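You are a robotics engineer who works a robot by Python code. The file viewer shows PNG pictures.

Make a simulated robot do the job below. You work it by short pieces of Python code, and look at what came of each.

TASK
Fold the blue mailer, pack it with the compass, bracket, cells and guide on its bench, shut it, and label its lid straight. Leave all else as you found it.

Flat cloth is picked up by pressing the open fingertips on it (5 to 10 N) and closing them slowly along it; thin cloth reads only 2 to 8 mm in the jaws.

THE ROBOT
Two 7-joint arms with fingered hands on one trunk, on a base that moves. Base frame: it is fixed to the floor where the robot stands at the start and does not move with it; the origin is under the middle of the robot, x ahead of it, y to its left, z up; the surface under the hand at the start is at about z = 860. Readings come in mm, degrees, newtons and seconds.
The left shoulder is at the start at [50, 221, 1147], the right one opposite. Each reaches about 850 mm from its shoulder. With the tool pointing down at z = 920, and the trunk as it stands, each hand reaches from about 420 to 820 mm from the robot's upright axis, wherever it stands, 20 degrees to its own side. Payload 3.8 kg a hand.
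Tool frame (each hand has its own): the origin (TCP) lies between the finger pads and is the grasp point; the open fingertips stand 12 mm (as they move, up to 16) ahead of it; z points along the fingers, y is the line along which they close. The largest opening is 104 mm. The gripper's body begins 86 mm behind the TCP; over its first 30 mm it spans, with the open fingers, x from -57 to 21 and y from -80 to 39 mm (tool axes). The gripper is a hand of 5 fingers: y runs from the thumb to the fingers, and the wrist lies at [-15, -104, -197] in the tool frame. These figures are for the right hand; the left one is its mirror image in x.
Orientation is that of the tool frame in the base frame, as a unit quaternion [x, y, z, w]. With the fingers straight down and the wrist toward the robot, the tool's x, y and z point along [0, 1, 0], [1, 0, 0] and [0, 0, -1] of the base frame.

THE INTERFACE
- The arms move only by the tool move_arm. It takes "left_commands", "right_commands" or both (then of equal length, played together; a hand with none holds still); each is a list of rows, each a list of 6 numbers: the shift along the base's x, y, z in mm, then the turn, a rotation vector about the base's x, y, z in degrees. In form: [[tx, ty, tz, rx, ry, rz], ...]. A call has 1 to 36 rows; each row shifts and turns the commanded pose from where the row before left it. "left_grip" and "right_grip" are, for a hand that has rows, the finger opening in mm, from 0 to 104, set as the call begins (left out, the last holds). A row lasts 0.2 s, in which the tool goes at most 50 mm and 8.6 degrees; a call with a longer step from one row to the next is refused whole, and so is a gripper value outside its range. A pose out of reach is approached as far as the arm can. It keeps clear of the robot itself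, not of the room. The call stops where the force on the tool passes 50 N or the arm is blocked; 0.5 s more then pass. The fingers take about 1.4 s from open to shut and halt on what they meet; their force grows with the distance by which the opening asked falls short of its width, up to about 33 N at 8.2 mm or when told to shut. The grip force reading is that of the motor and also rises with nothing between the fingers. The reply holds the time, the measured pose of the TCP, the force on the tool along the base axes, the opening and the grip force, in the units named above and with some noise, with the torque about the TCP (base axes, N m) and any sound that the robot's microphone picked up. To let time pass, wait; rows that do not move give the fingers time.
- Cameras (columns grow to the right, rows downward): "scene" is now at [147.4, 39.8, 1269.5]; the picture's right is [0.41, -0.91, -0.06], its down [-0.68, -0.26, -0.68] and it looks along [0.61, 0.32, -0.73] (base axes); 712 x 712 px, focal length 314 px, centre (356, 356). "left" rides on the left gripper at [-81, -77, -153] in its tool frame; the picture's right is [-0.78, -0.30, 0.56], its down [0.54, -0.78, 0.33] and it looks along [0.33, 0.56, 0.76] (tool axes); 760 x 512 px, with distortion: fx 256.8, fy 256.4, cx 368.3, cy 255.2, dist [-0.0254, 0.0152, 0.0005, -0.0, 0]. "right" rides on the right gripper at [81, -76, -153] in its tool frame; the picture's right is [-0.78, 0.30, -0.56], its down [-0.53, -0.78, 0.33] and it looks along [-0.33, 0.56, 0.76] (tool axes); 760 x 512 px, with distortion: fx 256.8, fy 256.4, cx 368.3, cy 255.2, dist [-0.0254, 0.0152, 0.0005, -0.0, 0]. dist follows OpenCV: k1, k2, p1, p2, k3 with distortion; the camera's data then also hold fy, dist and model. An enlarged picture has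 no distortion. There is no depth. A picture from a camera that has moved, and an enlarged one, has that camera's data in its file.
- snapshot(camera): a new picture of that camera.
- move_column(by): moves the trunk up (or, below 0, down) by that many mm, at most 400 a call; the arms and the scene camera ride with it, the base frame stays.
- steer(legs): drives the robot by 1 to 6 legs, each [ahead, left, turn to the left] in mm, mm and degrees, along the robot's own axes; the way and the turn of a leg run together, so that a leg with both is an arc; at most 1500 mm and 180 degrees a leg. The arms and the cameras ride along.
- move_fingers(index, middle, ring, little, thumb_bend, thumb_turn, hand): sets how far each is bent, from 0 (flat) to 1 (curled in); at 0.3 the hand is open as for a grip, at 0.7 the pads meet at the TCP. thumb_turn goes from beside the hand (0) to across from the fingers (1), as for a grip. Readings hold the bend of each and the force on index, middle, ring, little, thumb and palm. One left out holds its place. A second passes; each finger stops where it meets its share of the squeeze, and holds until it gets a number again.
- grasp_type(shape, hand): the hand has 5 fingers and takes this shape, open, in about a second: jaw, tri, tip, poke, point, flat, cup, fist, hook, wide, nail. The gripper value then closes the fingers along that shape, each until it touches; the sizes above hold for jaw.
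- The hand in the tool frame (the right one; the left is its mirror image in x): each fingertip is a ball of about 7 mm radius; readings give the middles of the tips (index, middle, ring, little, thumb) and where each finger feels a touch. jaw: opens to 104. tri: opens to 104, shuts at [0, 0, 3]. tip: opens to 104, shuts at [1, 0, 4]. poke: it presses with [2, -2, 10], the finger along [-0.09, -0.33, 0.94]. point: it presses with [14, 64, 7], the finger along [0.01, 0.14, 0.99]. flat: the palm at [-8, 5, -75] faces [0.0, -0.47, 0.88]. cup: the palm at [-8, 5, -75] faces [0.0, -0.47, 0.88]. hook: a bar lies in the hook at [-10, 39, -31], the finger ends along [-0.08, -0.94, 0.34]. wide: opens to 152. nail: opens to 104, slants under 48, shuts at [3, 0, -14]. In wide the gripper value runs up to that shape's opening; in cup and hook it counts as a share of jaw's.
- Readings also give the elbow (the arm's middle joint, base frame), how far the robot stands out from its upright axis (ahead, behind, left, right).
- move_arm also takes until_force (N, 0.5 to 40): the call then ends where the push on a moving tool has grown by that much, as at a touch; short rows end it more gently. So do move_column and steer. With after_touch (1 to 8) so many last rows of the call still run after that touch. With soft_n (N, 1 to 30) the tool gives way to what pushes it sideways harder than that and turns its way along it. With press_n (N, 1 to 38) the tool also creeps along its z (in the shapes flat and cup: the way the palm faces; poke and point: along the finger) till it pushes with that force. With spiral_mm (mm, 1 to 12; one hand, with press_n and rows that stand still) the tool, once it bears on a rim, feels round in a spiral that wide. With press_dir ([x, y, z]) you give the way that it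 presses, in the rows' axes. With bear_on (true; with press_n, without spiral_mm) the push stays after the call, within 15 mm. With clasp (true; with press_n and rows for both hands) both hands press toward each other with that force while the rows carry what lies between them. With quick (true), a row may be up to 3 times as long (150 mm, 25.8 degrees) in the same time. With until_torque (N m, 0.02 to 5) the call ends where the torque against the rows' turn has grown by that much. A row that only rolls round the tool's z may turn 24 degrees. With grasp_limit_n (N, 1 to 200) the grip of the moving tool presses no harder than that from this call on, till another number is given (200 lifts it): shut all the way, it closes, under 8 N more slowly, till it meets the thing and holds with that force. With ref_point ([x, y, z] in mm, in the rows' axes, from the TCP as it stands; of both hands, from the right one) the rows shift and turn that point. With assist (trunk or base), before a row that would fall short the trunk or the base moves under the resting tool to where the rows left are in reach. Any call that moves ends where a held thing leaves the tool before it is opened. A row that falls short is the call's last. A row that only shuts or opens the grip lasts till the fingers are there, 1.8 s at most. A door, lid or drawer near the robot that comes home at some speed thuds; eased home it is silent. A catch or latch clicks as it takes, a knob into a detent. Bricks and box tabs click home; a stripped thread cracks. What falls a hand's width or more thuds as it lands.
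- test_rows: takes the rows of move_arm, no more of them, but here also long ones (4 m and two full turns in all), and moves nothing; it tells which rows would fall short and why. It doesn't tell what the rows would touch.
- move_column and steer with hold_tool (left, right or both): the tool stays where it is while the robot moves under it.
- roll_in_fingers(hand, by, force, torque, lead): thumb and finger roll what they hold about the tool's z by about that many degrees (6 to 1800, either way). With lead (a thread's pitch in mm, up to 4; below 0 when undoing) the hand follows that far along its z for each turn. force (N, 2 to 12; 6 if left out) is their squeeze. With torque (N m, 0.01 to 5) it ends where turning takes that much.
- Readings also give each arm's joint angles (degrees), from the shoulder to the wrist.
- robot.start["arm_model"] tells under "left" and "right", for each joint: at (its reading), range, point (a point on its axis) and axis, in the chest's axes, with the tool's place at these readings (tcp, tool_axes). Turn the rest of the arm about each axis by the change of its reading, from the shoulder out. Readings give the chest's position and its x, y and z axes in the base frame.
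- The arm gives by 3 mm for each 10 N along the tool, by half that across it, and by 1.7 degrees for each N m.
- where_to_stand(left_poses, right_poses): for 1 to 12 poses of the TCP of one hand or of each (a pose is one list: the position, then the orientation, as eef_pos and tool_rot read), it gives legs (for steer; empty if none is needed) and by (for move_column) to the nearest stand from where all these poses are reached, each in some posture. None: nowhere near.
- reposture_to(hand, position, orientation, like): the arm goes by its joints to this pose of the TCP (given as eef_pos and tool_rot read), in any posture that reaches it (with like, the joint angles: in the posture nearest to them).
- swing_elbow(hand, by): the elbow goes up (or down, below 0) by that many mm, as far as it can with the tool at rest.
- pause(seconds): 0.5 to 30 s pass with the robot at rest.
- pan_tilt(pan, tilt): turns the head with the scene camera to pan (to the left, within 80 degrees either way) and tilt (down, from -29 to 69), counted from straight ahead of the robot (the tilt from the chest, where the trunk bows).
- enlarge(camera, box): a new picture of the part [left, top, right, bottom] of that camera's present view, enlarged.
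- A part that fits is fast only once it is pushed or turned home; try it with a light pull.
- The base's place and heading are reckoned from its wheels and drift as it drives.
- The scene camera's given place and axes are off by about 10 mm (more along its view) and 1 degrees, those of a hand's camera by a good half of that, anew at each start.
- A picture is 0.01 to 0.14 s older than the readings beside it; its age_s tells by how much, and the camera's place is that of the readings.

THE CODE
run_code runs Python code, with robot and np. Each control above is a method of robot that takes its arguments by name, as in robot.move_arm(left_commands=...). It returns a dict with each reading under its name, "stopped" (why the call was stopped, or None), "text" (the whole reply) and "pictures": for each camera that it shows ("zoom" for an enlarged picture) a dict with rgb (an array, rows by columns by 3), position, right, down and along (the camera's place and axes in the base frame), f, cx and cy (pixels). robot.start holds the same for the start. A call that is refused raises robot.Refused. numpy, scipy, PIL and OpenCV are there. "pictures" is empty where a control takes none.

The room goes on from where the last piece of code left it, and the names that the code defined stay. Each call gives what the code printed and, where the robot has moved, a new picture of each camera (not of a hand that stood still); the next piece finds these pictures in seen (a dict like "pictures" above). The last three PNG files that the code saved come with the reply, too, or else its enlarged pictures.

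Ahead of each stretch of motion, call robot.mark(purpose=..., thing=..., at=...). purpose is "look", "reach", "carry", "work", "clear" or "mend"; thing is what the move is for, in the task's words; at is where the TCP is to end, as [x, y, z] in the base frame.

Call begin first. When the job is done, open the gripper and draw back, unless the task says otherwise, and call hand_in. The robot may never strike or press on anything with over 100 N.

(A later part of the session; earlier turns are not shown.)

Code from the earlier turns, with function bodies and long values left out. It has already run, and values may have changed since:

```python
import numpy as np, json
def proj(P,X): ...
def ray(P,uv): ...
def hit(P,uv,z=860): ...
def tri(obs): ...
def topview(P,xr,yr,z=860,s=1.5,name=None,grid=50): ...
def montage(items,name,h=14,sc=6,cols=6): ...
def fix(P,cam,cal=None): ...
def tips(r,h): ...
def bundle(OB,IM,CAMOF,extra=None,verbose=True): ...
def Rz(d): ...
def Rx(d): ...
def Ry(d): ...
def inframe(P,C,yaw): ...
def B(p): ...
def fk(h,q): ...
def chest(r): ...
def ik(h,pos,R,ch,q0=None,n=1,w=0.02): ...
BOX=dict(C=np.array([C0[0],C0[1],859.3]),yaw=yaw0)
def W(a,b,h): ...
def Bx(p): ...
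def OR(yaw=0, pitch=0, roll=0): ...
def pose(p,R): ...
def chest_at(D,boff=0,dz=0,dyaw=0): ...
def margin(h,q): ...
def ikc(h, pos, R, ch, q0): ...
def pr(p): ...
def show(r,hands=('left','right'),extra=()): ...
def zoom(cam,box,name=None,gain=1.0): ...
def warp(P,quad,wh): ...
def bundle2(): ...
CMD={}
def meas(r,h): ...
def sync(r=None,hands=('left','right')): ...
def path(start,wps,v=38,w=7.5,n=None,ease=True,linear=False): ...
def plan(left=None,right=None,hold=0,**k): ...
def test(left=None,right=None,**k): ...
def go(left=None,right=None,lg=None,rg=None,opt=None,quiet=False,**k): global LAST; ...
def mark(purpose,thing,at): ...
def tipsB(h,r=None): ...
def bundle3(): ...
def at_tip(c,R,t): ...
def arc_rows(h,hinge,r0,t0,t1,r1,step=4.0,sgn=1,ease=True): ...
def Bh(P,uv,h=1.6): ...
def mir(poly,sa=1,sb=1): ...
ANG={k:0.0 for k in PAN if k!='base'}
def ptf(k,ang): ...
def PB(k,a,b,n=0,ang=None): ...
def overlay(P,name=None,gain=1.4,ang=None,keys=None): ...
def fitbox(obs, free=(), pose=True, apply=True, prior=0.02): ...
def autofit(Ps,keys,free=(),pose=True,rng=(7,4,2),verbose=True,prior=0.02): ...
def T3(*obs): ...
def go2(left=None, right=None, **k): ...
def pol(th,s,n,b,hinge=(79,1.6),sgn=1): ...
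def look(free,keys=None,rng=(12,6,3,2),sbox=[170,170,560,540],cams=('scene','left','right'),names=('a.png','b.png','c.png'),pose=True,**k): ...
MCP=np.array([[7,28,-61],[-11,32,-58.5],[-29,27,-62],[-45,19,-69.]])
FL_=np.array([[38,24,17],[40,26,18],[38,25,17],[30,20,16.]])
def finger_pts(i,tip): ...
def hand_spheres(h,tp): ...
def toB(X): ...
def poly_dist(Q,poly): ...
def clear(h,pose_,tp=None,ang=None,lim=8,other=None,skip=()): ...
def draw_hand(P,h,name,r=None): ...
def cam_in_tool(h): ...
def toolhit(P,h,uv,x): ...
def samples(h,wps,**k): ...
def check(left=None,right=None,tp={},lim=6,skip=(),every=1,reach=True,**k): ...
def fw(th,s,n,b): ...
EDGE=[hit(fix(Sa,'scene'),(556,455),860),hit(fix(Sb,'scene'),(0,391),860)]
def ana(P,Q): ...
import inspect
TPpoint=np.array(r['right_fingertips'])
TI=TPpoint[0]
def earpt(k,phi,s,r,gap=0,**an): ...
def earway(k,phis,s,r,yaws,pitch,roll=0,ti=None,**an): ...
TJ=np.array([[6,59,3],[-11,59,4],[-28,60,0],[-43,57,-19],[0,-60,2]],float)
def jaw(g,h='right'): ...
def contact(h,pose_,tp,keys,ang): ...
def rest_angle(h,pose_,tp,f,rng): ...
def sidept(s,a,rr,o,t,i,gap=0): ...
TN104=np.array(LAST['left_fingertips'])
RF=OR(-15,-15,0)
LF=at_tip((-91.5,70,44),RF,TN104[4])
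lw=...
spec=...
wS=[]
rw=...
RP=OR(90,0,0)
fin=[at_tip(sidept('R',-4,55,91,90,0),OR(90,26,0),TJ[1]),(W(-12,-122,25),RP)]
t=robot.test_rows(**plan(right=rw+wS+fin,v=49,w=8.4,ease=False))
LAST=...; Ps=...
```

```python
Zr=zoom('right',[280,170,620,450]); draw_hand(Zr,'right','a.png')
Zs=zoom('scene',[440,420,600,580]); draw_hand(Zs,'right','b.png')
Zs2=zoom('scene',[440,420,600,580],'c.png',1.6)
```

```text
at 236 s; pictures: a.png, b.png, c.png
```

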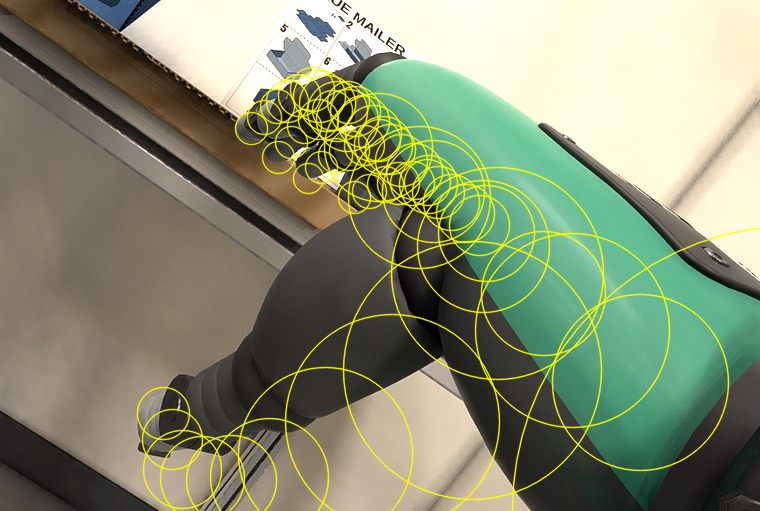

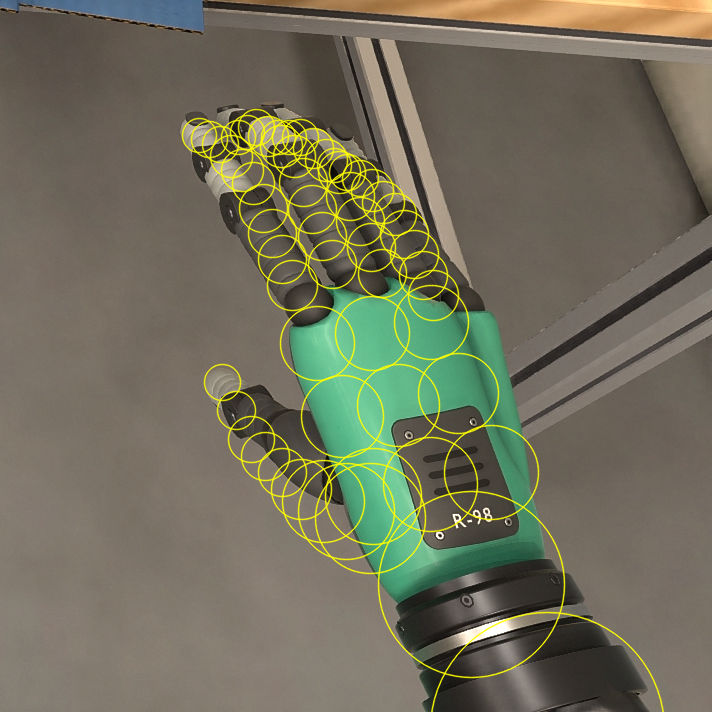

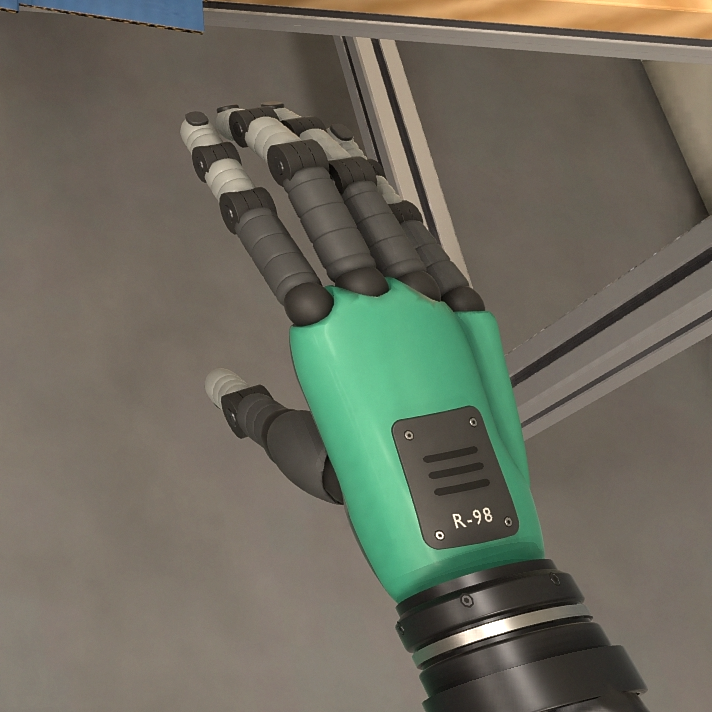

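```python
pR,RR=meas(LAST,'right')
def tool3(*obs):
    X,e=tri([(fix(P,P['cam']),uv) for P,uv in obs]); return np.round(RR.T@(X-pR),1),np.round(e,1)
def toolx(P,uv,x):
    F=fix(P,P['cam']); o=RR.T@(F['position']-pR); d=RR.T@(hit(F,uv,F['position'][2]-100)-F['position']) if False else RR.T@(F['along']+F['right']*(uv[0]-F['cx'])/F['f']+F['down']*(uv[1]-F['cy'])/F['f'])
    t=(x-o[0])/d[0]; return np.round(o+t*d,1), round(t/F['f'],3)
for nm,u1,u2 in (('tip',(160,412),(221,383)),('IP',(183,415),(245,410)),('MCP',(255,385),(278,432)),('thenar',(330,322),(305,455))):
    print(nm,tool3((Zr,u1),(Zs,u2)),toolx(Zr,u1,2))
print('base',toolx(Zr,(415,265),2))
for nm,uv,x in (('iPIP',(250,208),10),('iDIP',(217,160),8),('iMCP',(310,302),14),('mPIP',(299,160),-9),('mDIP',(252,126),-10),('mMCP',(366,280),-8)):
    print(nm,toolx(Zs,uv,x))
print(MCP,FL_, finger_pts(0,LAST['right_fingertips'][0]),finger_pts(1,LAST['right_fingertips'][1]))
```

```text
tip (array([  2.1, -55.3,   2.6]), array([0.3, 0.3])) (array([  2. , -55.2,   3.5]), np.float64(0.306))
IP (array([  3.1, -55.2, -15.8]), array([1.2, 1.2])) (array([  2. , -54.9, -11.2]), np.float64(0.282))
MCP (array([  3.7, -46.2, -43.4]), array([0.4, 0.4])) (array([  2. , -45.7, -41.5]), np.float64(0.243))
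thenar (array([  9.9, -35.1, -71.3]), array([0.7, 0.7])) (array([  2. , -31.5, -63.5]), np.float64(0.224))
base (array([  2. , -21.2, -85. ]), np.float64(0.201))
iPIP (array([ 10. ,  48.6, -39.1]), np.float64(0.391))
iDIP (array([  8. ,  55.8, -12.8]), np.float64(0.409))
iMCP (array([ 14. ,  35.2, -82.6]), np.float64(0.362))
mPIP (array([ -9. ,  67.1, -42.6]), np.float64(0.388))
mDIP (array([-10. ,  66. ,  -9.1]), np.float64(0.412))
mMCP (array([ -8. ,  39.9, -82.7]), np.float64(0.363))
[[  7.   28.  -61. ]
 [-11.   32.  -58.5]
 [-29.   27.  -62. ]
 [-45.   19.  -69. ]] [[38. 24. 17.]
 [40. 26. 18.]
 [38. 25. 17.]
 [30. 20. 16.]] [array([  7.,  28., -61.]), array([  6.64,  57.11, -36.57]), array([  6.36,  62.61, -13.21]), array([ 6.2, 59. ,  3.5])] [array([-11. ,  32. , -58.5]), array([-11.13,  65.22, -36.22]), array([-11.24,  65.69, -10.22]), array([-11.3,  54.7,   4. ])]
at 236 s; pictures: none, as the robot has not moved
```

```python
def thumb_pts(t):
    b=np.array([4,-20,-88.]); L=np.array([51,30,19.]); D=min(np.linalg.norm(t-b),L.sum()-0.01); u=(t-b)/np.linalg.norm(t-b)
    o=np.array([0,-1,0.])-u*(u@[0,-1,0.]); o/=np.linalg.norm(o)
    qs=np.linspace(0,1.6,160); e=L[0]+L[1]*np.exp(-1j*0.6*qs)+L[2]*np.exp(-1j*1.7*qs); q=qs[np.argmin(abs(abs(e)-D))]
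    z=np.cumsum([0,L[0],L[1]*np.exp(-1j*0.6*q),L[2]*np.exp(-1j*1.7*q)]); z=z/(z[-1]/abs(z[-1]))
    P=[b+u*w.real+o*w.imag for w in z]; P[-1]=t; return P
def hand_spheres(h,tp):
    tp=np.array(tp,float).copy(); s=-1 if h=='left' else 1; tp[:,0]*=s; S=[]
    for i,nm in enumerate(('idx','mid','ring','lit')):
        P=finger_pts(i,tp[i])
        for j,(rad,n) in enumerate(((9.5,4),(8.5,3),(7.5,2))):
            for t in np.arange(n)/n: S.append((nm+str(j),P[j]+(P[j+1]-P[j])*t,rad))
        S.append((nm+'T',P[3],7.2))
    P=thumb_pts(tp[4])
    for f,rad in ((0,15),(.25,18),(.5,18.5),(.75,16)): S.append(('thB',P[0]+(P[1]-P[0])*f,rad))
    for f in (0,.33,.66): S.append(('thM',P[1]+(P[2]-P[1])*f,10.5))
    for f in (0,.5): S.append(('thD',P[2]+(P[3]-P[2])*f,9))
    S.append(('thT',P[3],8.2))
    for x in (6,-16,-40):
        for y,z,rad in ((28,-76,12),(12,-84,17),(-8,-100,18),(-28,-116,20)): S.append(('palm',np.array([x,y,z]),rad))
    S+=[('body',np.array([-15,-50,-135.]),30),('body',np.array([-15,-75,-165.]),36),('wrist',np.array([-15,-104,-197.]),46),('cam',np.array([86,-84,-163.]),27),('brk',np.array([55,-88,-170.]),13),('brk',np.array([30,-92,-176.]),13)]
    return [n for n,_,_ in S],np.array([p*[s,1,1] for _,p,_ in S]),np.array([q for _,_,q in S])
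def edge_a(b):
    e=np.array([Bx(x) for x in EDGE]); return e[0,0]+(e[1,0]-e[0,0])*(np.asarray(b)-e[0,1])/(e[1,1]-e[0,1])
src=inspect.getsource(clear).replace('AE-X[:,0]','edge_a(X[:,1])-X[:,0]'); exec(src)
draw_hand(Zr,'right','a.png')
print('edge px',Bh(Zs2,(215,5),0),Bh(Zs2,(700,40),0),'flap corner',Bh(Zs2,(203,27)), edge_a([-290,-260,-240]))
Z=zoom('scene',[440,380,540,450],'b.png',1.5)
TJ=np.array(LAST['right_fingertips'])
```

```text
edge px [ -56.7 -290.2    0. ] [ -28.5 -501.7    0. ] flap corner [ -70.5 -283.6    1.6] [-40.2  -44.06 -46.63]
at 238 s; pictures: a.png, b.png
```

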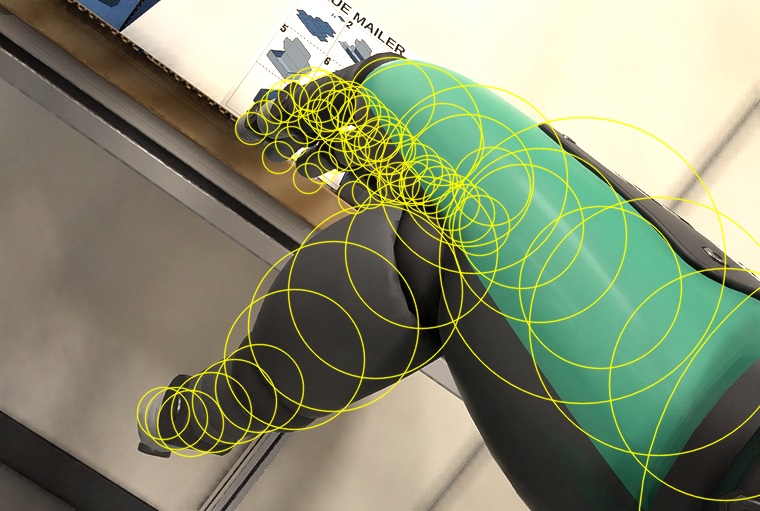

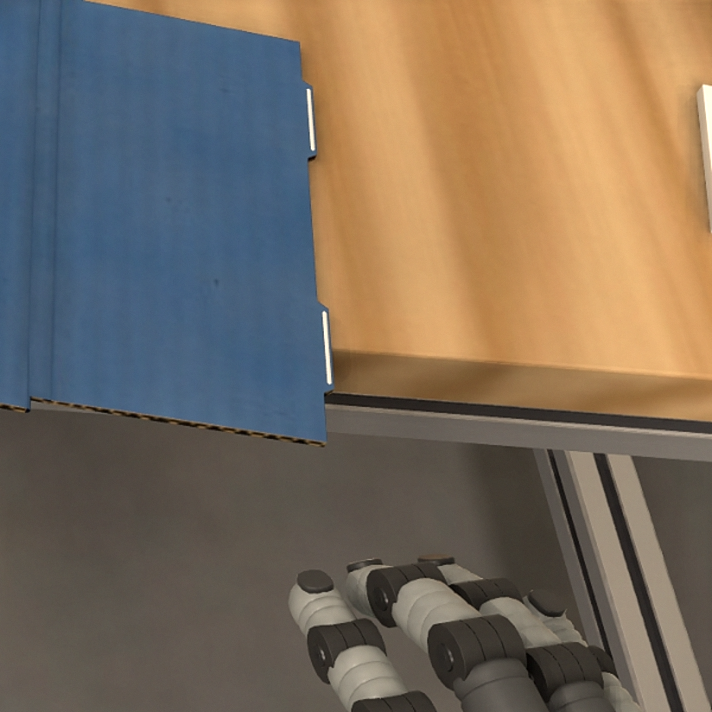

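```python
print(Bh(Z,(337,351),0),Bh(Z,(705,377),0),Bh(Z,(326,441)))
spec=[(0,-55,46,24,10,54),(9,-54,46,4,16,54),(22,-44,47,2,36,50),(38,-33,48,0,60,45),(55,-22,50,0,78,40),(72,-10,53,0,88,34),(92,-4,54,0,90,29)]
wS=[]
for th,a_,rr,gp,yw,pt in spec:
    w_=at_tip(sidept('R',a_,rr,th,0,0,gp),OR(yw,pt,0),TJ[1]); wS.append(w_)
    print(th,np.round(Bx(w_[0])),rest_angle('right',w_,TJ,lambda x:{'oR':x},np.arange(120,-20,-1)),clear('right',w_,TJ,{'oR':th},skip=('oR','tR','iR')), np.round(toB(w_[0]+TJ@w_[1].T))[[0,2,4]].tolist())
pre=(wS[0][0]+W(-25,0,-4)-W(0,0,0),wS[0][1])
check(right=[pre]+wS,tp={'right':TJ},skip=('oR','tR','iR'),lim=6,v=26,w=6.5)
wT=[]
for ps,rr,pt in ((25,54,28),(50,54,27),(72,54,26),(88,54,25)):
    w_=at_tip(sidept('R',-4,rr,93,ps*0.55,ps*0.45),OR(90,pt,0),TJ[1]); wT.append(w_)
    print(ps,np.round(Bx(w_[0])),clear('right',w_,TJ,{'oR':93,'tR':ps*.55,'iR':ps*.45,'eFR':92,'eBR':110}), np.round(toB(w_[0]+TJ@w_[1].T))[[0,1,2,4]].tolist())
fin=[(W(-12,-122,25),OR(90,0,0))]
print(robot.test_rows(**plan(right=[pre]+wS+wT+fin,v=40,w=8))['text'].split('\n')[0])
```

```text
[ -40.7 -289.4    0. ] [ -26.9 -392.1    0. ] [ -72.4 -283.8    1.6]
0 [ -92. -251.  -73.] (np.int64(2), ('iR', 'mid1', array([ -81., -260.,   -4.]))) ['table:idxT 2'] [[-56.0, -238.0, -27.0], [-55.0, -273.0, -31.0], [-122.0, -255.0, -119.0]]
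9 [ -91. -255.  -32.] (np.int64(19), ('iR', 'mid1', array([ -79., -268.,   -6.]))) ['table:ringT 6'] [[-57.0, -238.0, 13.0], [-52.0, -273.0, 9.0], [-121.0, -262.0, -79.0]]
22 [ -82. -264.    2.] (np.int64(31), ('iR', 'mid1', array([ -64., -283.,   -8.]))) [] [[-52.0, -235.0, 45.0], [-36.0, -266.0, 41.0], [-109.0, -283.0, -42.0]]
38 [ -64. -265.   41.] (np.int64(44), ('iR', 'idx2', array([ -52., -266.,   -6.]))) [] [[-47.0, -224.0, 80.0], [-20.0, -245.0, 77.0], [-83.0, -297.0, -0.0]]
55 [ -42. -250.   75.] (np.int64(58), ('iR', 'mid2', array([ -22., -274.,   -5.]))) [] [[-38.0, -202.0, 111.0], [-6.0, -215.0, 108.0], [-52.0, -290.0, 38.0]]
72 [ -23. -222.  103.] (np.int64(74), ('iR', 'mid2', array([ -10., -279.,   -6.]))) [] [[-27.0, -171.0, 133.0], [7.0, -178.0, 131.0], [-26.0, -267.0, 70.0]]
92 [ -15. -178.  118.] (np.int64(93), ('iR', 'idxT', array([ -21., -266.,   -6.]))) [] [[-21.0, -124.0, 144.0], [13.0, -130.0, 142.0], [-16.0, -225.0, 89.0]]
4 right [ -91. -252.  -63.] ['table:idxT 2']
5 right [ -91. -254.  -34.] ['table:ringT 5']
21 rows: every row is in reach
25 [ -15. -151.  116.] ['iR:idxT -2', 'iR:midT 0', 'iR:ringT 3'] [[-22.0, -97.0, 141.0], [-4.0, -101.0, 139.0], [13.0, -103.0, 140.0], [-16.0, -198.0, 88.0]]
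50 [ -15. -130.  104.] ['iR:idxT -0', 'iR:midT -0', 'iR:ringT 2'] [[-22.0, -75.0, 128.0], [-4.0, -79.0, 126.0], [13.0, -81.0, 127.0], [-16.0, -178.0, 77.0]]
72 [ -15. -117.   88.] ['iR:midT -0', 'iR:idxT 1', 'iR:ringT 2'] [[-21.0, -62.0, 110.0], [-4.0, -66.0, 108.0], [13.0, -68.0, 109.0], [-16.0, -165.0, 61.0]]
88 [ -15. -112.   73.] ['iR:midT 0', 'iR:ringT 1', 'iR:idxT 2'] [[-22.0, -57.0, 95.0], [-4.0, -61.0, 93.0], [13.0, -63.0, 94.0], [-16.0, -161.0, 47.0]]
every row is in reach
at 241 s; pictures: scene
```

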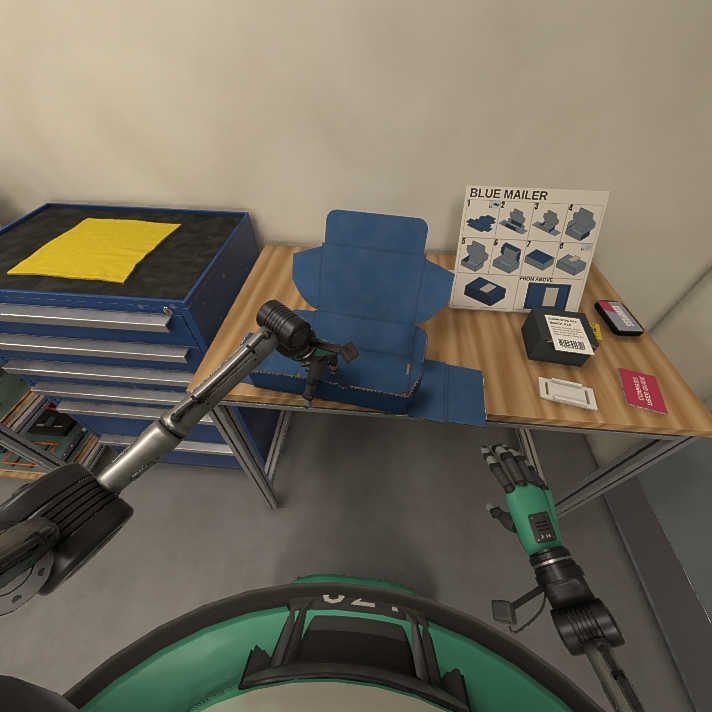

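```python
s=robot.snapshot(camera='left'); print(s.get('left_finger_gap'),s.get('left_finger forces'),s.get('left_ft_force'))
spec[0]=(0,-57,46,29,10,54); spec[1]=(9,-56,46,4,16,54)
wS=[at_tip(sidept('R',a_,rr,th,0,0,gp),OR(yw,pt,0),TJ[1]) for th,a_,rr,gp,yw,pt in spec]
pre=(wS[0][0]+W(-25,0,-2)-W(0,0,0),wS[0][1])
mark('work','blue mailer',wS[-1][0])
r=go2(right=[pre]+wS,v=24,w=6.5,hold=1)
print(tipsB('right').round(1), r.get('right_touch')); print(tipsB('left').round(1))
ANG.update(oR=86,tR=4,iR=4,eFR=88,eBR=88)
Ps=look(None,sbox=[270,230,530,490])
```

```text
None None None
t 248.7 stopped None 
left box [-60.   53.8  21.7] ypr [-11.2 -12.7  -0.2] F [ 0.3 -0.4 12.8] gap 93.7 ff [12.8, 0.0, 0.0, 0.0, 0.3, 0.1] q [26, 22, -35, 96, 25, -80, 18]
right box [ -14.3 -180.5  118.4] ypr [89.9 29.1  0.1] F [-0.5 -0.9  0. ] gap 97.0 ff [0.9, 0.0, 0.0, 0.0, 0.0, 0.0] q [48, 49, -58, 78, -49, 60, 96]
  | right joints allow a turn about the tool's z of: [40.0, -300.0]
[[ -20.8 -126.9  146.3]
 [  -3.9 -126.4  144.1]
 [  13.8 -129.   146.8]
 [  28.3 -140.3  161.4]
 [ -14.9 -231.    89.8]] [[10.1, 66.7, 6.4], None, None, None, None]
[[  -1.9   41.9    7.2]
 [ -51.8   61.8   67.8]
 [ -49.8   77.7   77.1]
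 [ -47.1   89.7   83.3]
 [-112.7   63.7   33.2]]
at 251 s; pictures: scene, right, left, a.png, b.png, c.png
```

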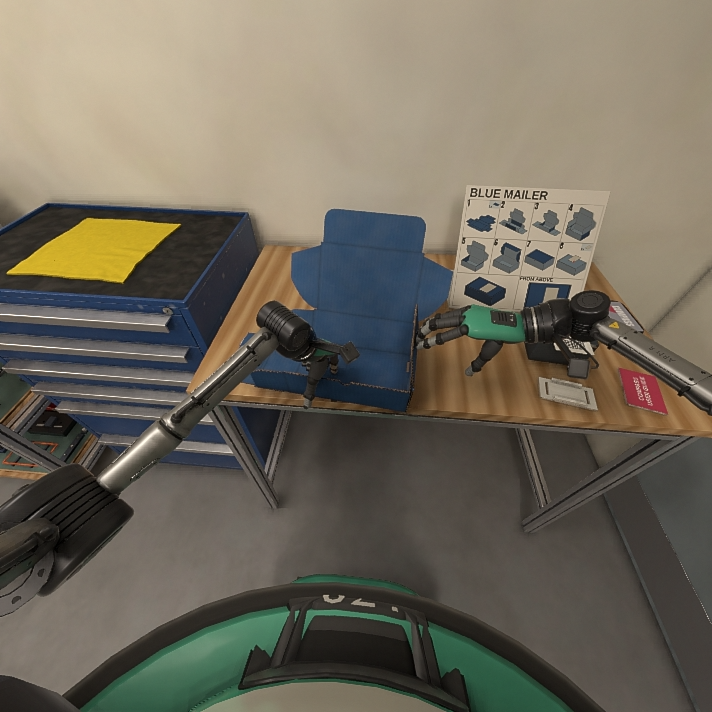

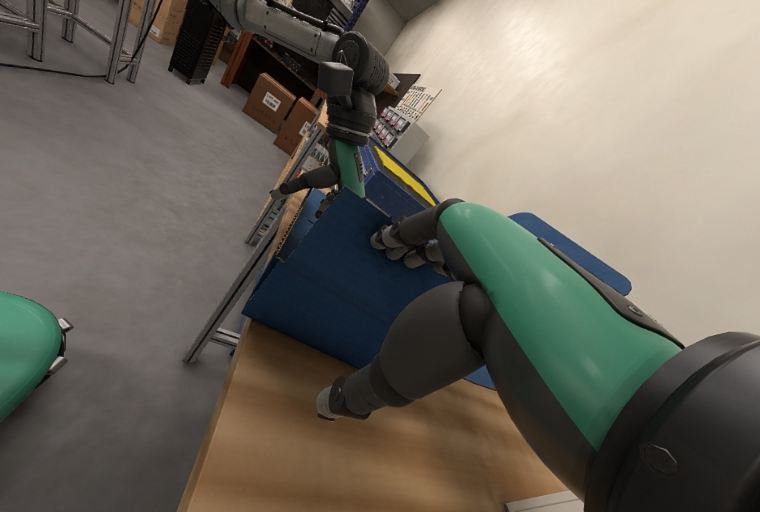

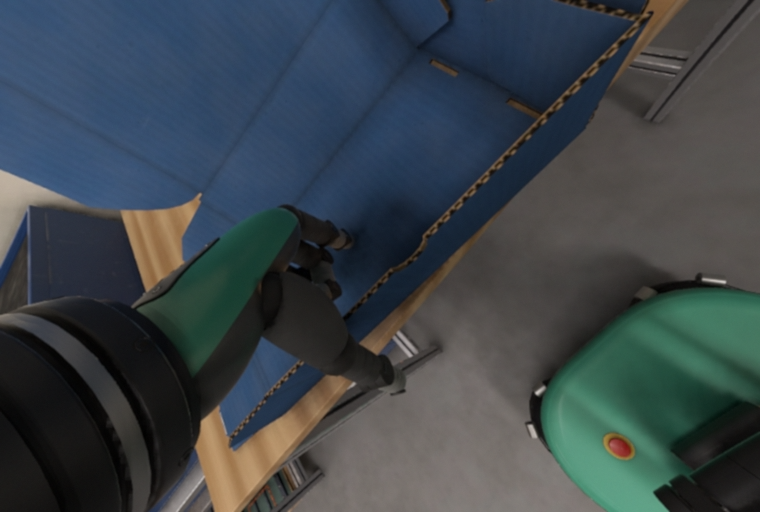

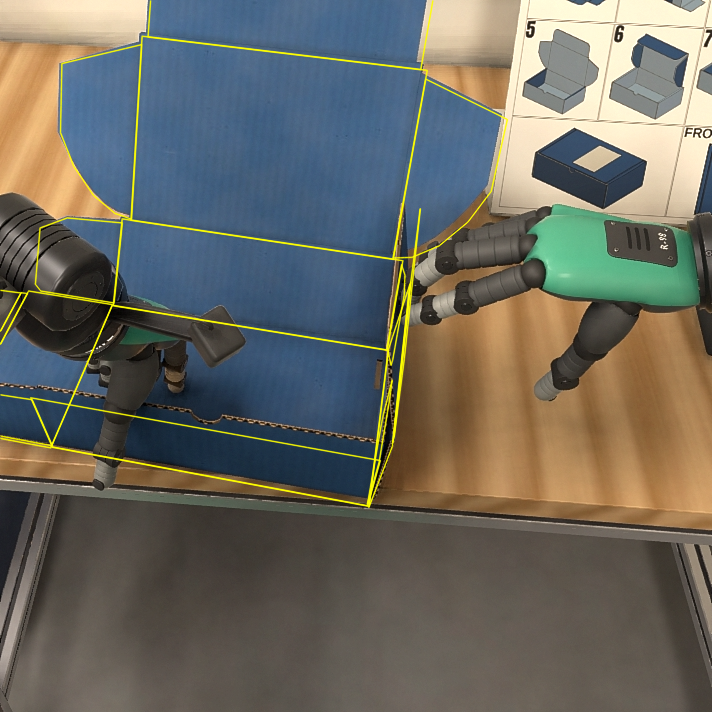

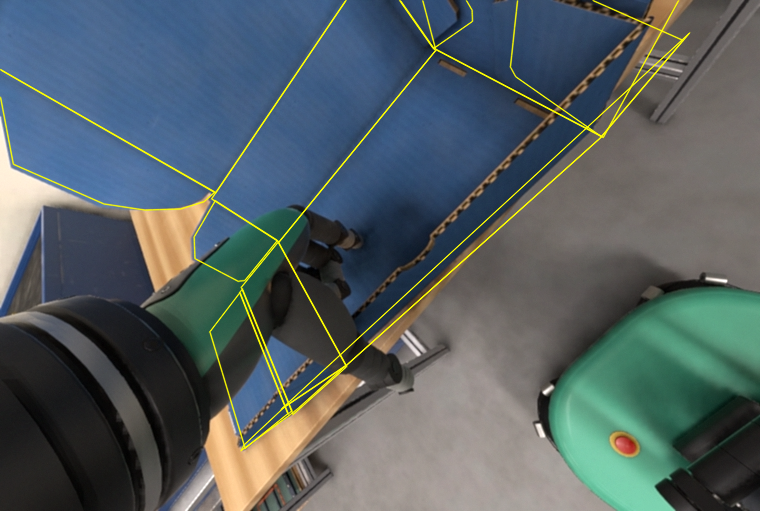

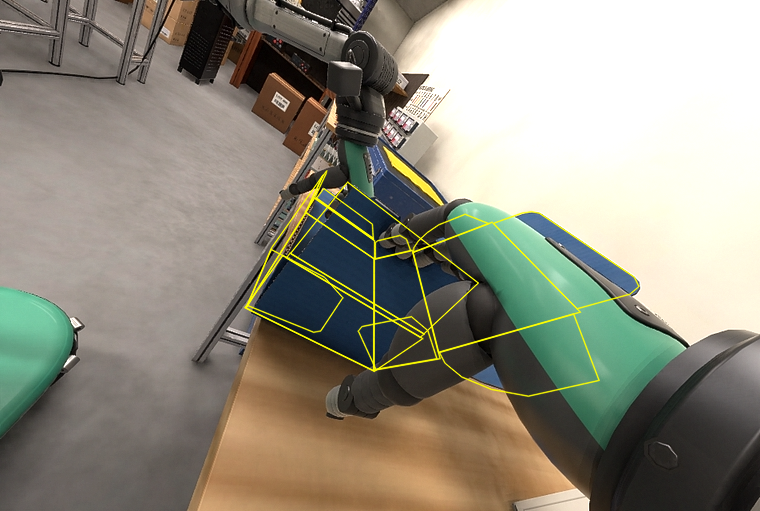

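```python
ANG.update(front=89,oR=90,tR=2,iR=2,eFR=90,eBR=90)
autofit(Ps,['base','back','lid','tuck','wL','wR','oR','front','eFL','eBL','iL','oL'],free=['front','back','lid'],rng=(8,5,3,2),pose=True)
for P,n in zip(Ps,'abc'): overlay(P,n+'.png')
print(BOX)
```

```text
shift [ 4.8 -0.9] dyaw 1.08 {'front': 86.3, 'back': 54.8, 'lid': 8.3} n [188, 105, 98] med 0.48
{'C': array([495.43, 290.22, 860.  ]), 'yaw': -17.55313009355548}
at 251 s; pictures: a.png, b.png, c.png
```

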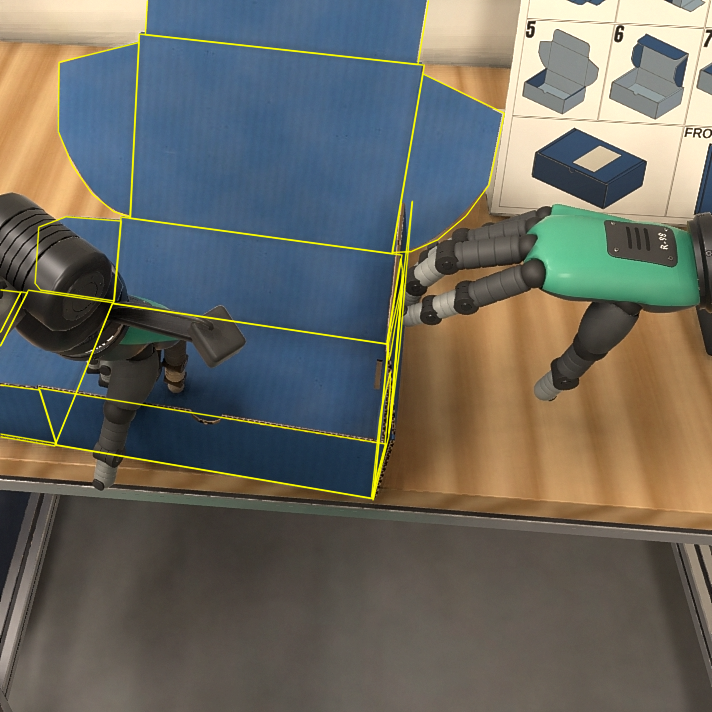

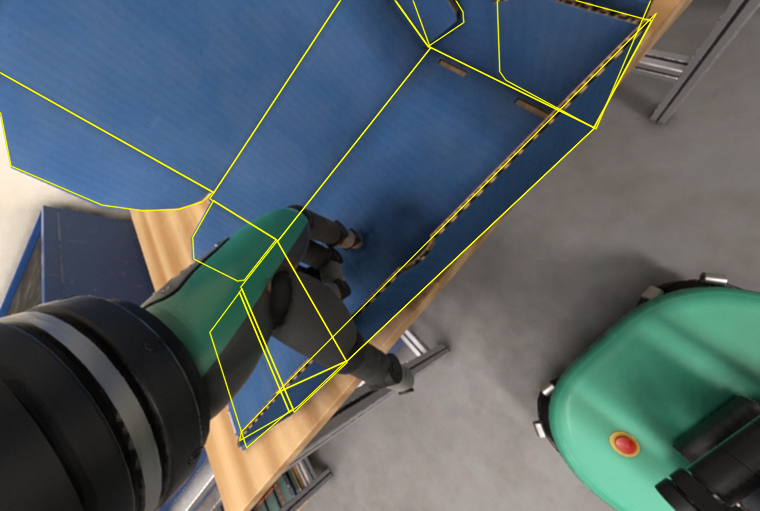

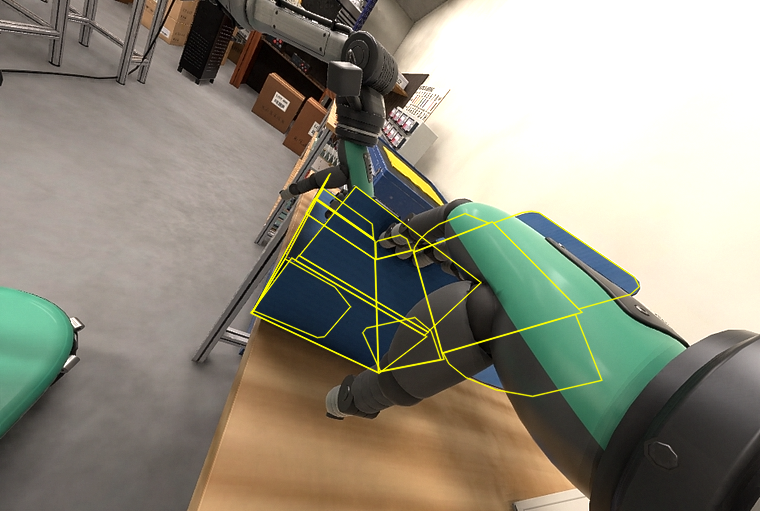

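```python
TJ=np.array(LAST['right_fingertips'])
wT=[at_tip(sidept('R',-6,rr,93,ps*0.6,ps*0.4),OR(90,pt,0),TJ[1]) for ps,rr,pt in ((20,54,28),(40,53,27),(58,52,26))]
mark('work','blue mailer',wT[-1][0])
r=go(right=wT,v=14,hold=1)
print(tipsB('right').round(1), r.get('right_touch')); print(tipsB('left').round(1))
ANG.update(oR=93,tR=35,iR=23,eFR=92,eBR=105)
Ps=look(None,sbox=[330,270,490,430])
```

```text
t 253.5 stopped None 
left box [-63.7  55.9  21.6] ypr [-12.3 -12.6  -0.3] F [ 0.6  0.9 12.7] gap 97.6 ff [12.9, 0.1, 0.1, 0.0, 0.1, 0.0] q [26, 22, -35, 96, 25, -80, 18]
right box [ -15.5 -131.6   95.8] ypr [89.8 26.1 -0. ] F [-0.3 -2.3  2.4] gap 96.2 ff [0.0, 2.7, 0.0, 0.0, 0.0, 0.0] q [51, 42, -62, 75, -55, 57, 98]
  | right joints allow a turn about the tool's z of: [40.0, -360.0]
[[ -21.5  -81.   115.6]
 [  -4.5  -76.1  118.7]
 [  12.8  -78.8  121.5]
 [  27.2  -89.4  136.7]
 [ -16.1 -183.6   69.9]] [None, [-8.8, 63.3, 12.4], None, None, None]
[[  -5.9   42.8    7.2]
 [ -55.6   63.7   67.7]
 [ -53.2   79.6   77. ]
 [ -50.3   91.6   83.2]
 [-119.9   68.4   33.8]]
at 256 s; pictures: scene, right, a.png, b.png, c.png
```

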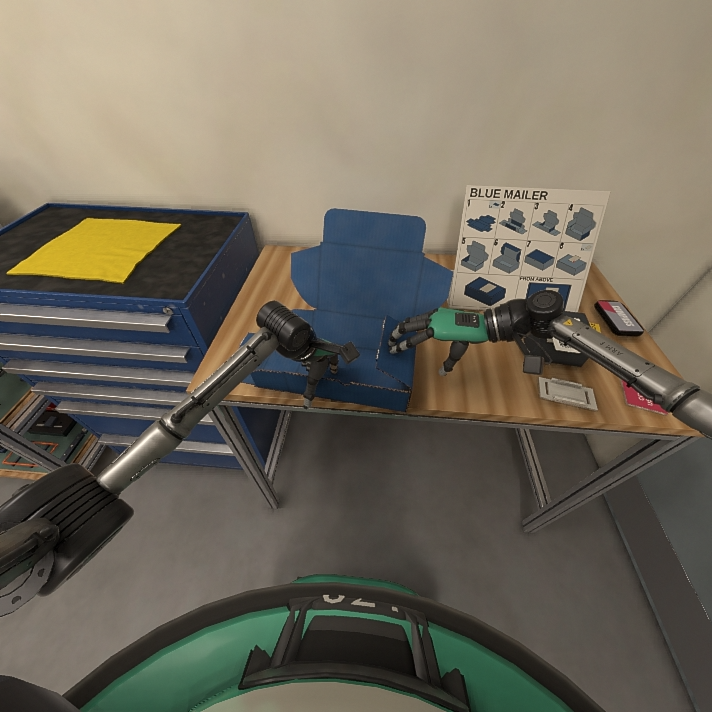

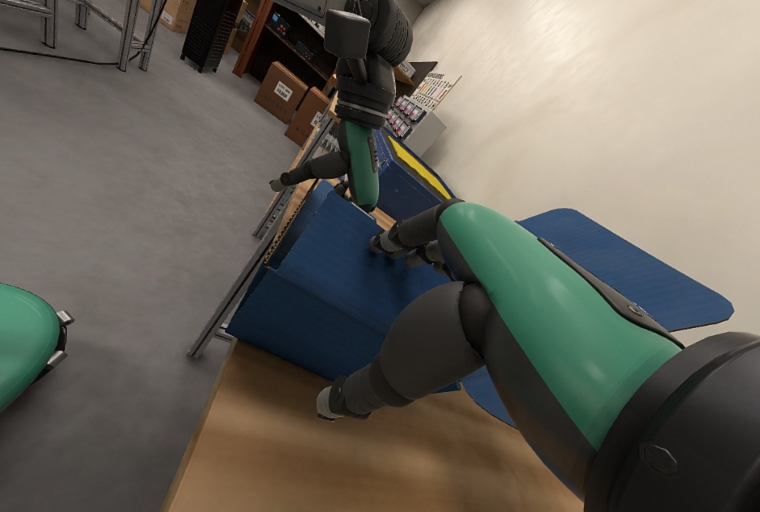

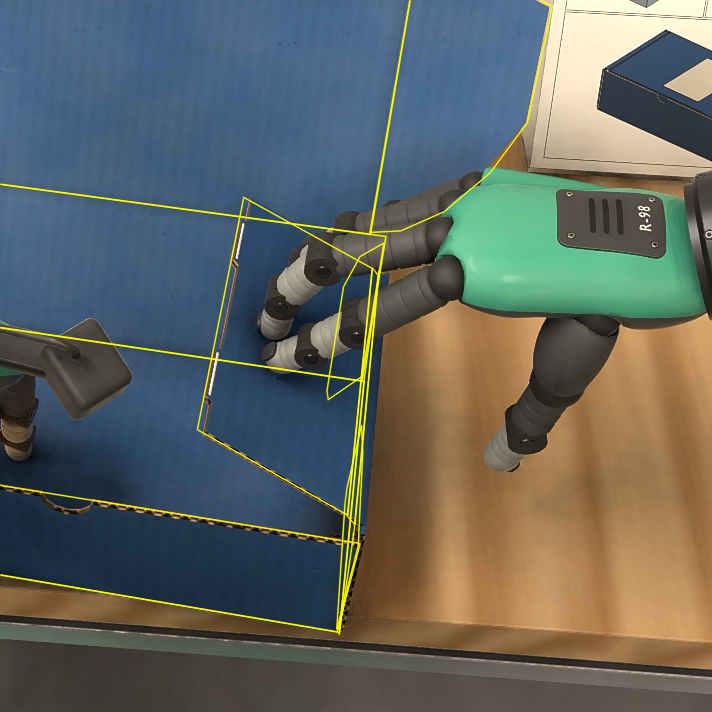

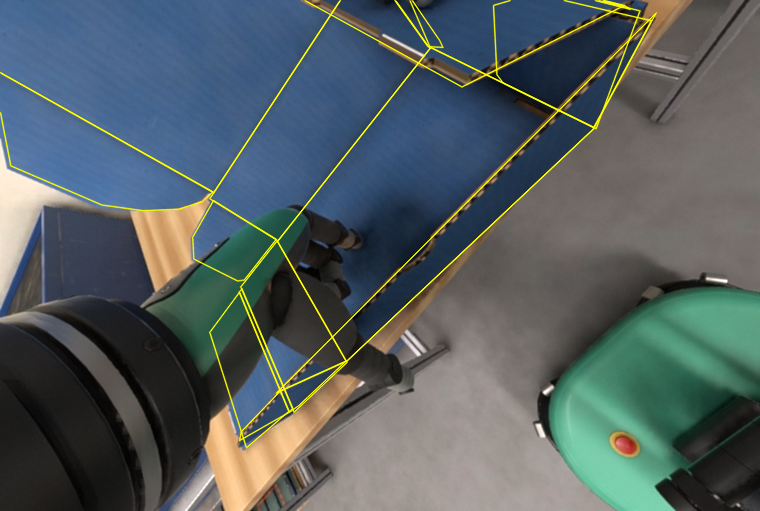

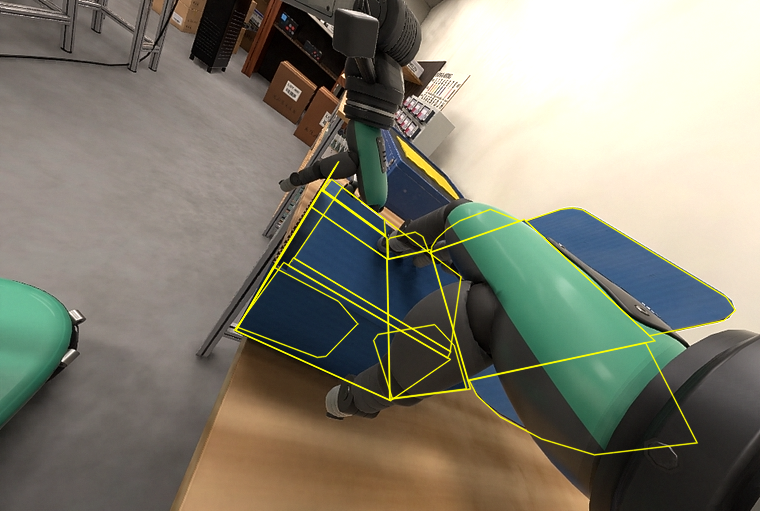

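```python
wT=[at_tip(sidept('R',-6,rr,91.5,ps*0.6,ps*0.4),OR(90,pt,0),TJ[1]) for ps,rr,pt in ((76,53,25),(94,53,24))]
mark('work','blue mailer',wT[-1][0])
r=go(right=wT,n=6,hold=1,opt=dict(until_force=5))
print(tipsB('right').round(1), r.get('right_touch')); print(tipsB('left').round(1))
Za=zoom('scene',[370,320,440,410],'a.png',1.7)
Zb=zoom('left',[380,0,700,215],'b.png',1.9)
Zc=zoom('right',[200,170,480,400],'c.png',1.7)
```

```text
t 258.4 stopped stopped in row 5 (right hand): the force on the tool changed by as much as was asked; the commanded pose now lies on the row's line, as far along as the tool got 
left box [-63.5  55.5  21.5] ypr [-12.4 -12.3  -0.2] F [-0.3  0.1 14.3] gap 97.6 ff [13.9, 0.0, 0.0, 0.0, 0.3, 0.0] q [26, 22, -35, 96, 25, -80, 18]
right box [ -16.7 -121.9   84.7] ypr [90.  25.1 -0.5] F [-0.7 -0.7  2.6] gap 94.0 ff [0.1, 2.5, 0.0, 0.0, 0.0, 0.2] q [51, 40, -63, 74, -56, 55, 98]
  | right joints allow a turn about the tool's z of: [40.0, -360.0]
  | stopped in row 5 (right hand): the force on the tool changed by as much as was asked; the commanded pose now lies on the row's line, as far along as the tool got
[[ -22.8  -67.3  107.6]
 [  -5.4  -68.4  106.4]
 [  11.4  -68.7  109.7]
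 [  25.6  -79.1  125.1]
 [ -17.3 -174.4   59.7]] [None, [-7.5, 60.5, 11.5], None, None, None]
[[  -6.4   42.9    8. ]
 [ -55.6   63.3   67.6]
 [ -53.3   79.2   76.9]
 [ -50.4   91.2   83.2]
 [-119.7   68.1   33.3]]
at 262 s; pictures: scene, right, a.png, b.png, c.png
```

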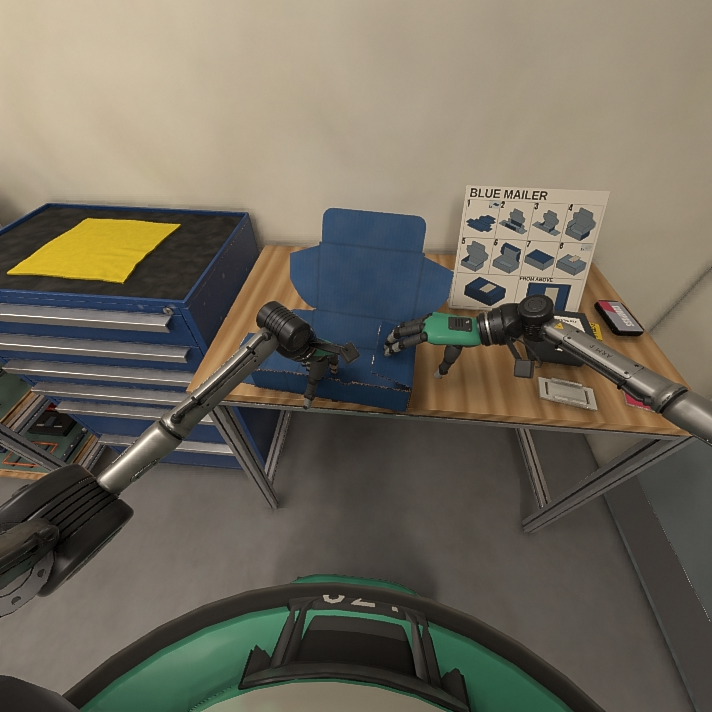

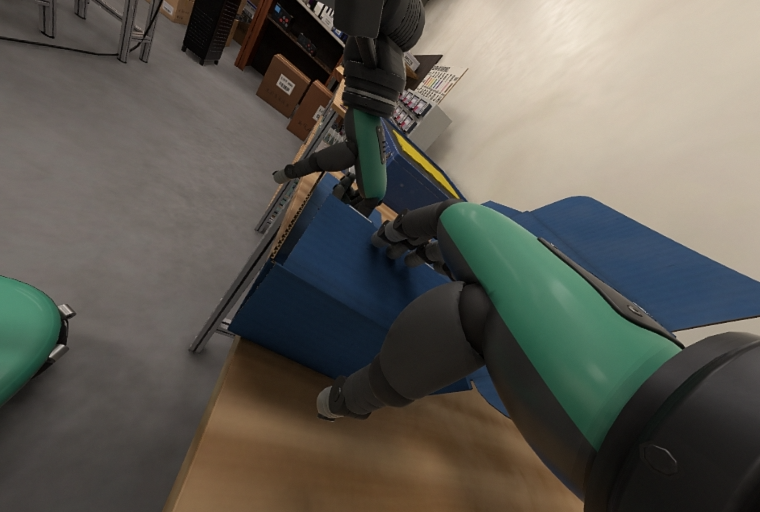

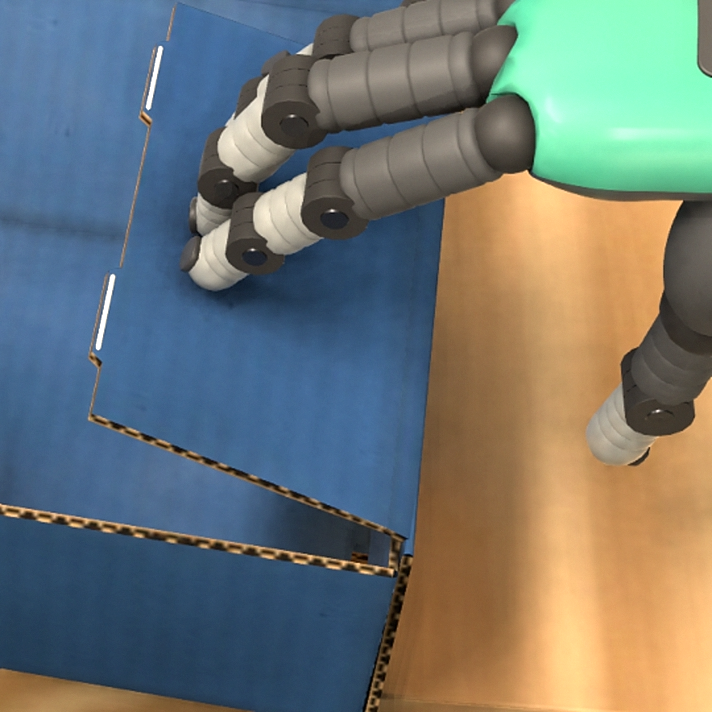

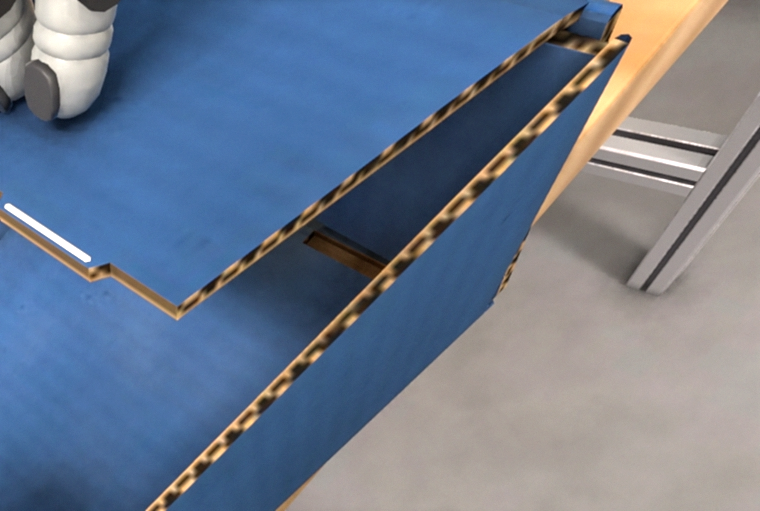

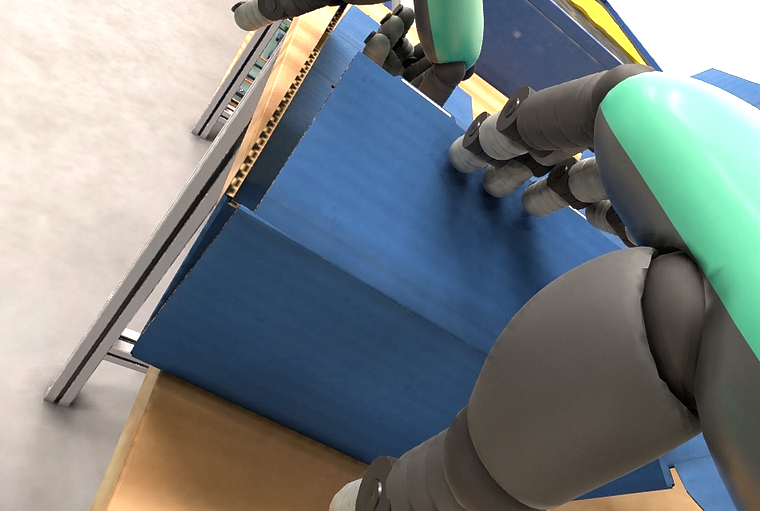

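```python
ANG.update(oR=91,tR=65,iR=8,eFR=91,eBR=108)
Ps=look(['back','lid','front'],keys=['base','back','lid','tuck','wL','wR','front','eFL','eBL','iL','oL'],sbox=[230,180,520,470],rng=(6,4,2),names=('a.png',None,None))
TL=np.array(LAST['left_fingertips']); TL[0]=[-6,59,3]; TL[4]=[0,-58,2]
def lidpt(th,s,n,b,k='tuck'):
    a=dict(ANG); a['back']=th; return PB(k,s,b,n,a)
th0=ANG['back']
top=lidpt(th0,379,0,55); print('top',top)
pull=[at_tip(lidpt(th,361,-10.5,55),OR(-10,pt,0),TL[0]) for th,pt in ((62,-8),(70,-4),(78,0),(86.5,4))]
lw=[(CMD['left'][0]+W(-6,0,62)-W(0,0,0),OR(-12,-12,0)),at_tip((75,50,215),OR(-10,-10,0),TL[0]),at_tip(top+[-8,0,24],OR(-10,-10,0),TL[0]),at_tip(top+[18,0,8],OR(-10,-10,0),TL[0]),at_tip(top+[16,0,-18],OR(-10,-10,0),TL[0])]
sync(hands=('left',))
check(left=lw,tp={'left':TL},lim=8,v=42)
for th,w_ in zip((62,70,78,86.5),pull): print(th,np.round(Bx(w_[0])),clear('left',w_,TL,{'back':th}),clear('right',CMD['right'],None,{'back':th},skip=('iR',),other=(w_,TL)))
test(left=lw+pull,v=45)
```

```text
shift [0.1 0.7] dyaw -0.03 {'back': 57.7, 'lid': 8.3, 'front': 85.8} n [206, 99, 114] med 0.65
top [212.72  55.   269.53]
12 rows: left hand would fall short: row 10, 11 (row 10: the arm is stretched; short by 4.0 mm and 0.0 degrees; no clear posture reaches the last pose from here; it does with the base 100.0 mm ahead and 0.0 to the left; it does with the tool turned by [8.0, -28.0, -4.0] degrees about the base axes; with assist the robot looks for a place from which the rows are in reach)
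62 [139.  71. 269.] ['tuck:idx1 -1'] []
70 [102.  71. 279.] ['tuck:idx1 1'] []
78 [ 63.  71. 283.] ['tuck:idxT 2'] []
86.5 [ 21.  71. 282.] ['tuck:idxT 2'] []
left hand would fall short: row 10 (row 10: the arm is stretched; short by 27.0 mm and 0.0 degrees; another posture of the arm reaches the last pose; with assist the robot looks for a place from which the rows are in reach)
left fingertips at the last pose, as now bent (base frame): [[588.0, 326.0, 1136.0], [534.0, 365.0, 1182.0], [538.0, 381.0, 1190.0], [543.0, 392.0, 1197.0], [482.0, 382.0, 1132.0]]
at 268 s; pictures: scene, a.png
```

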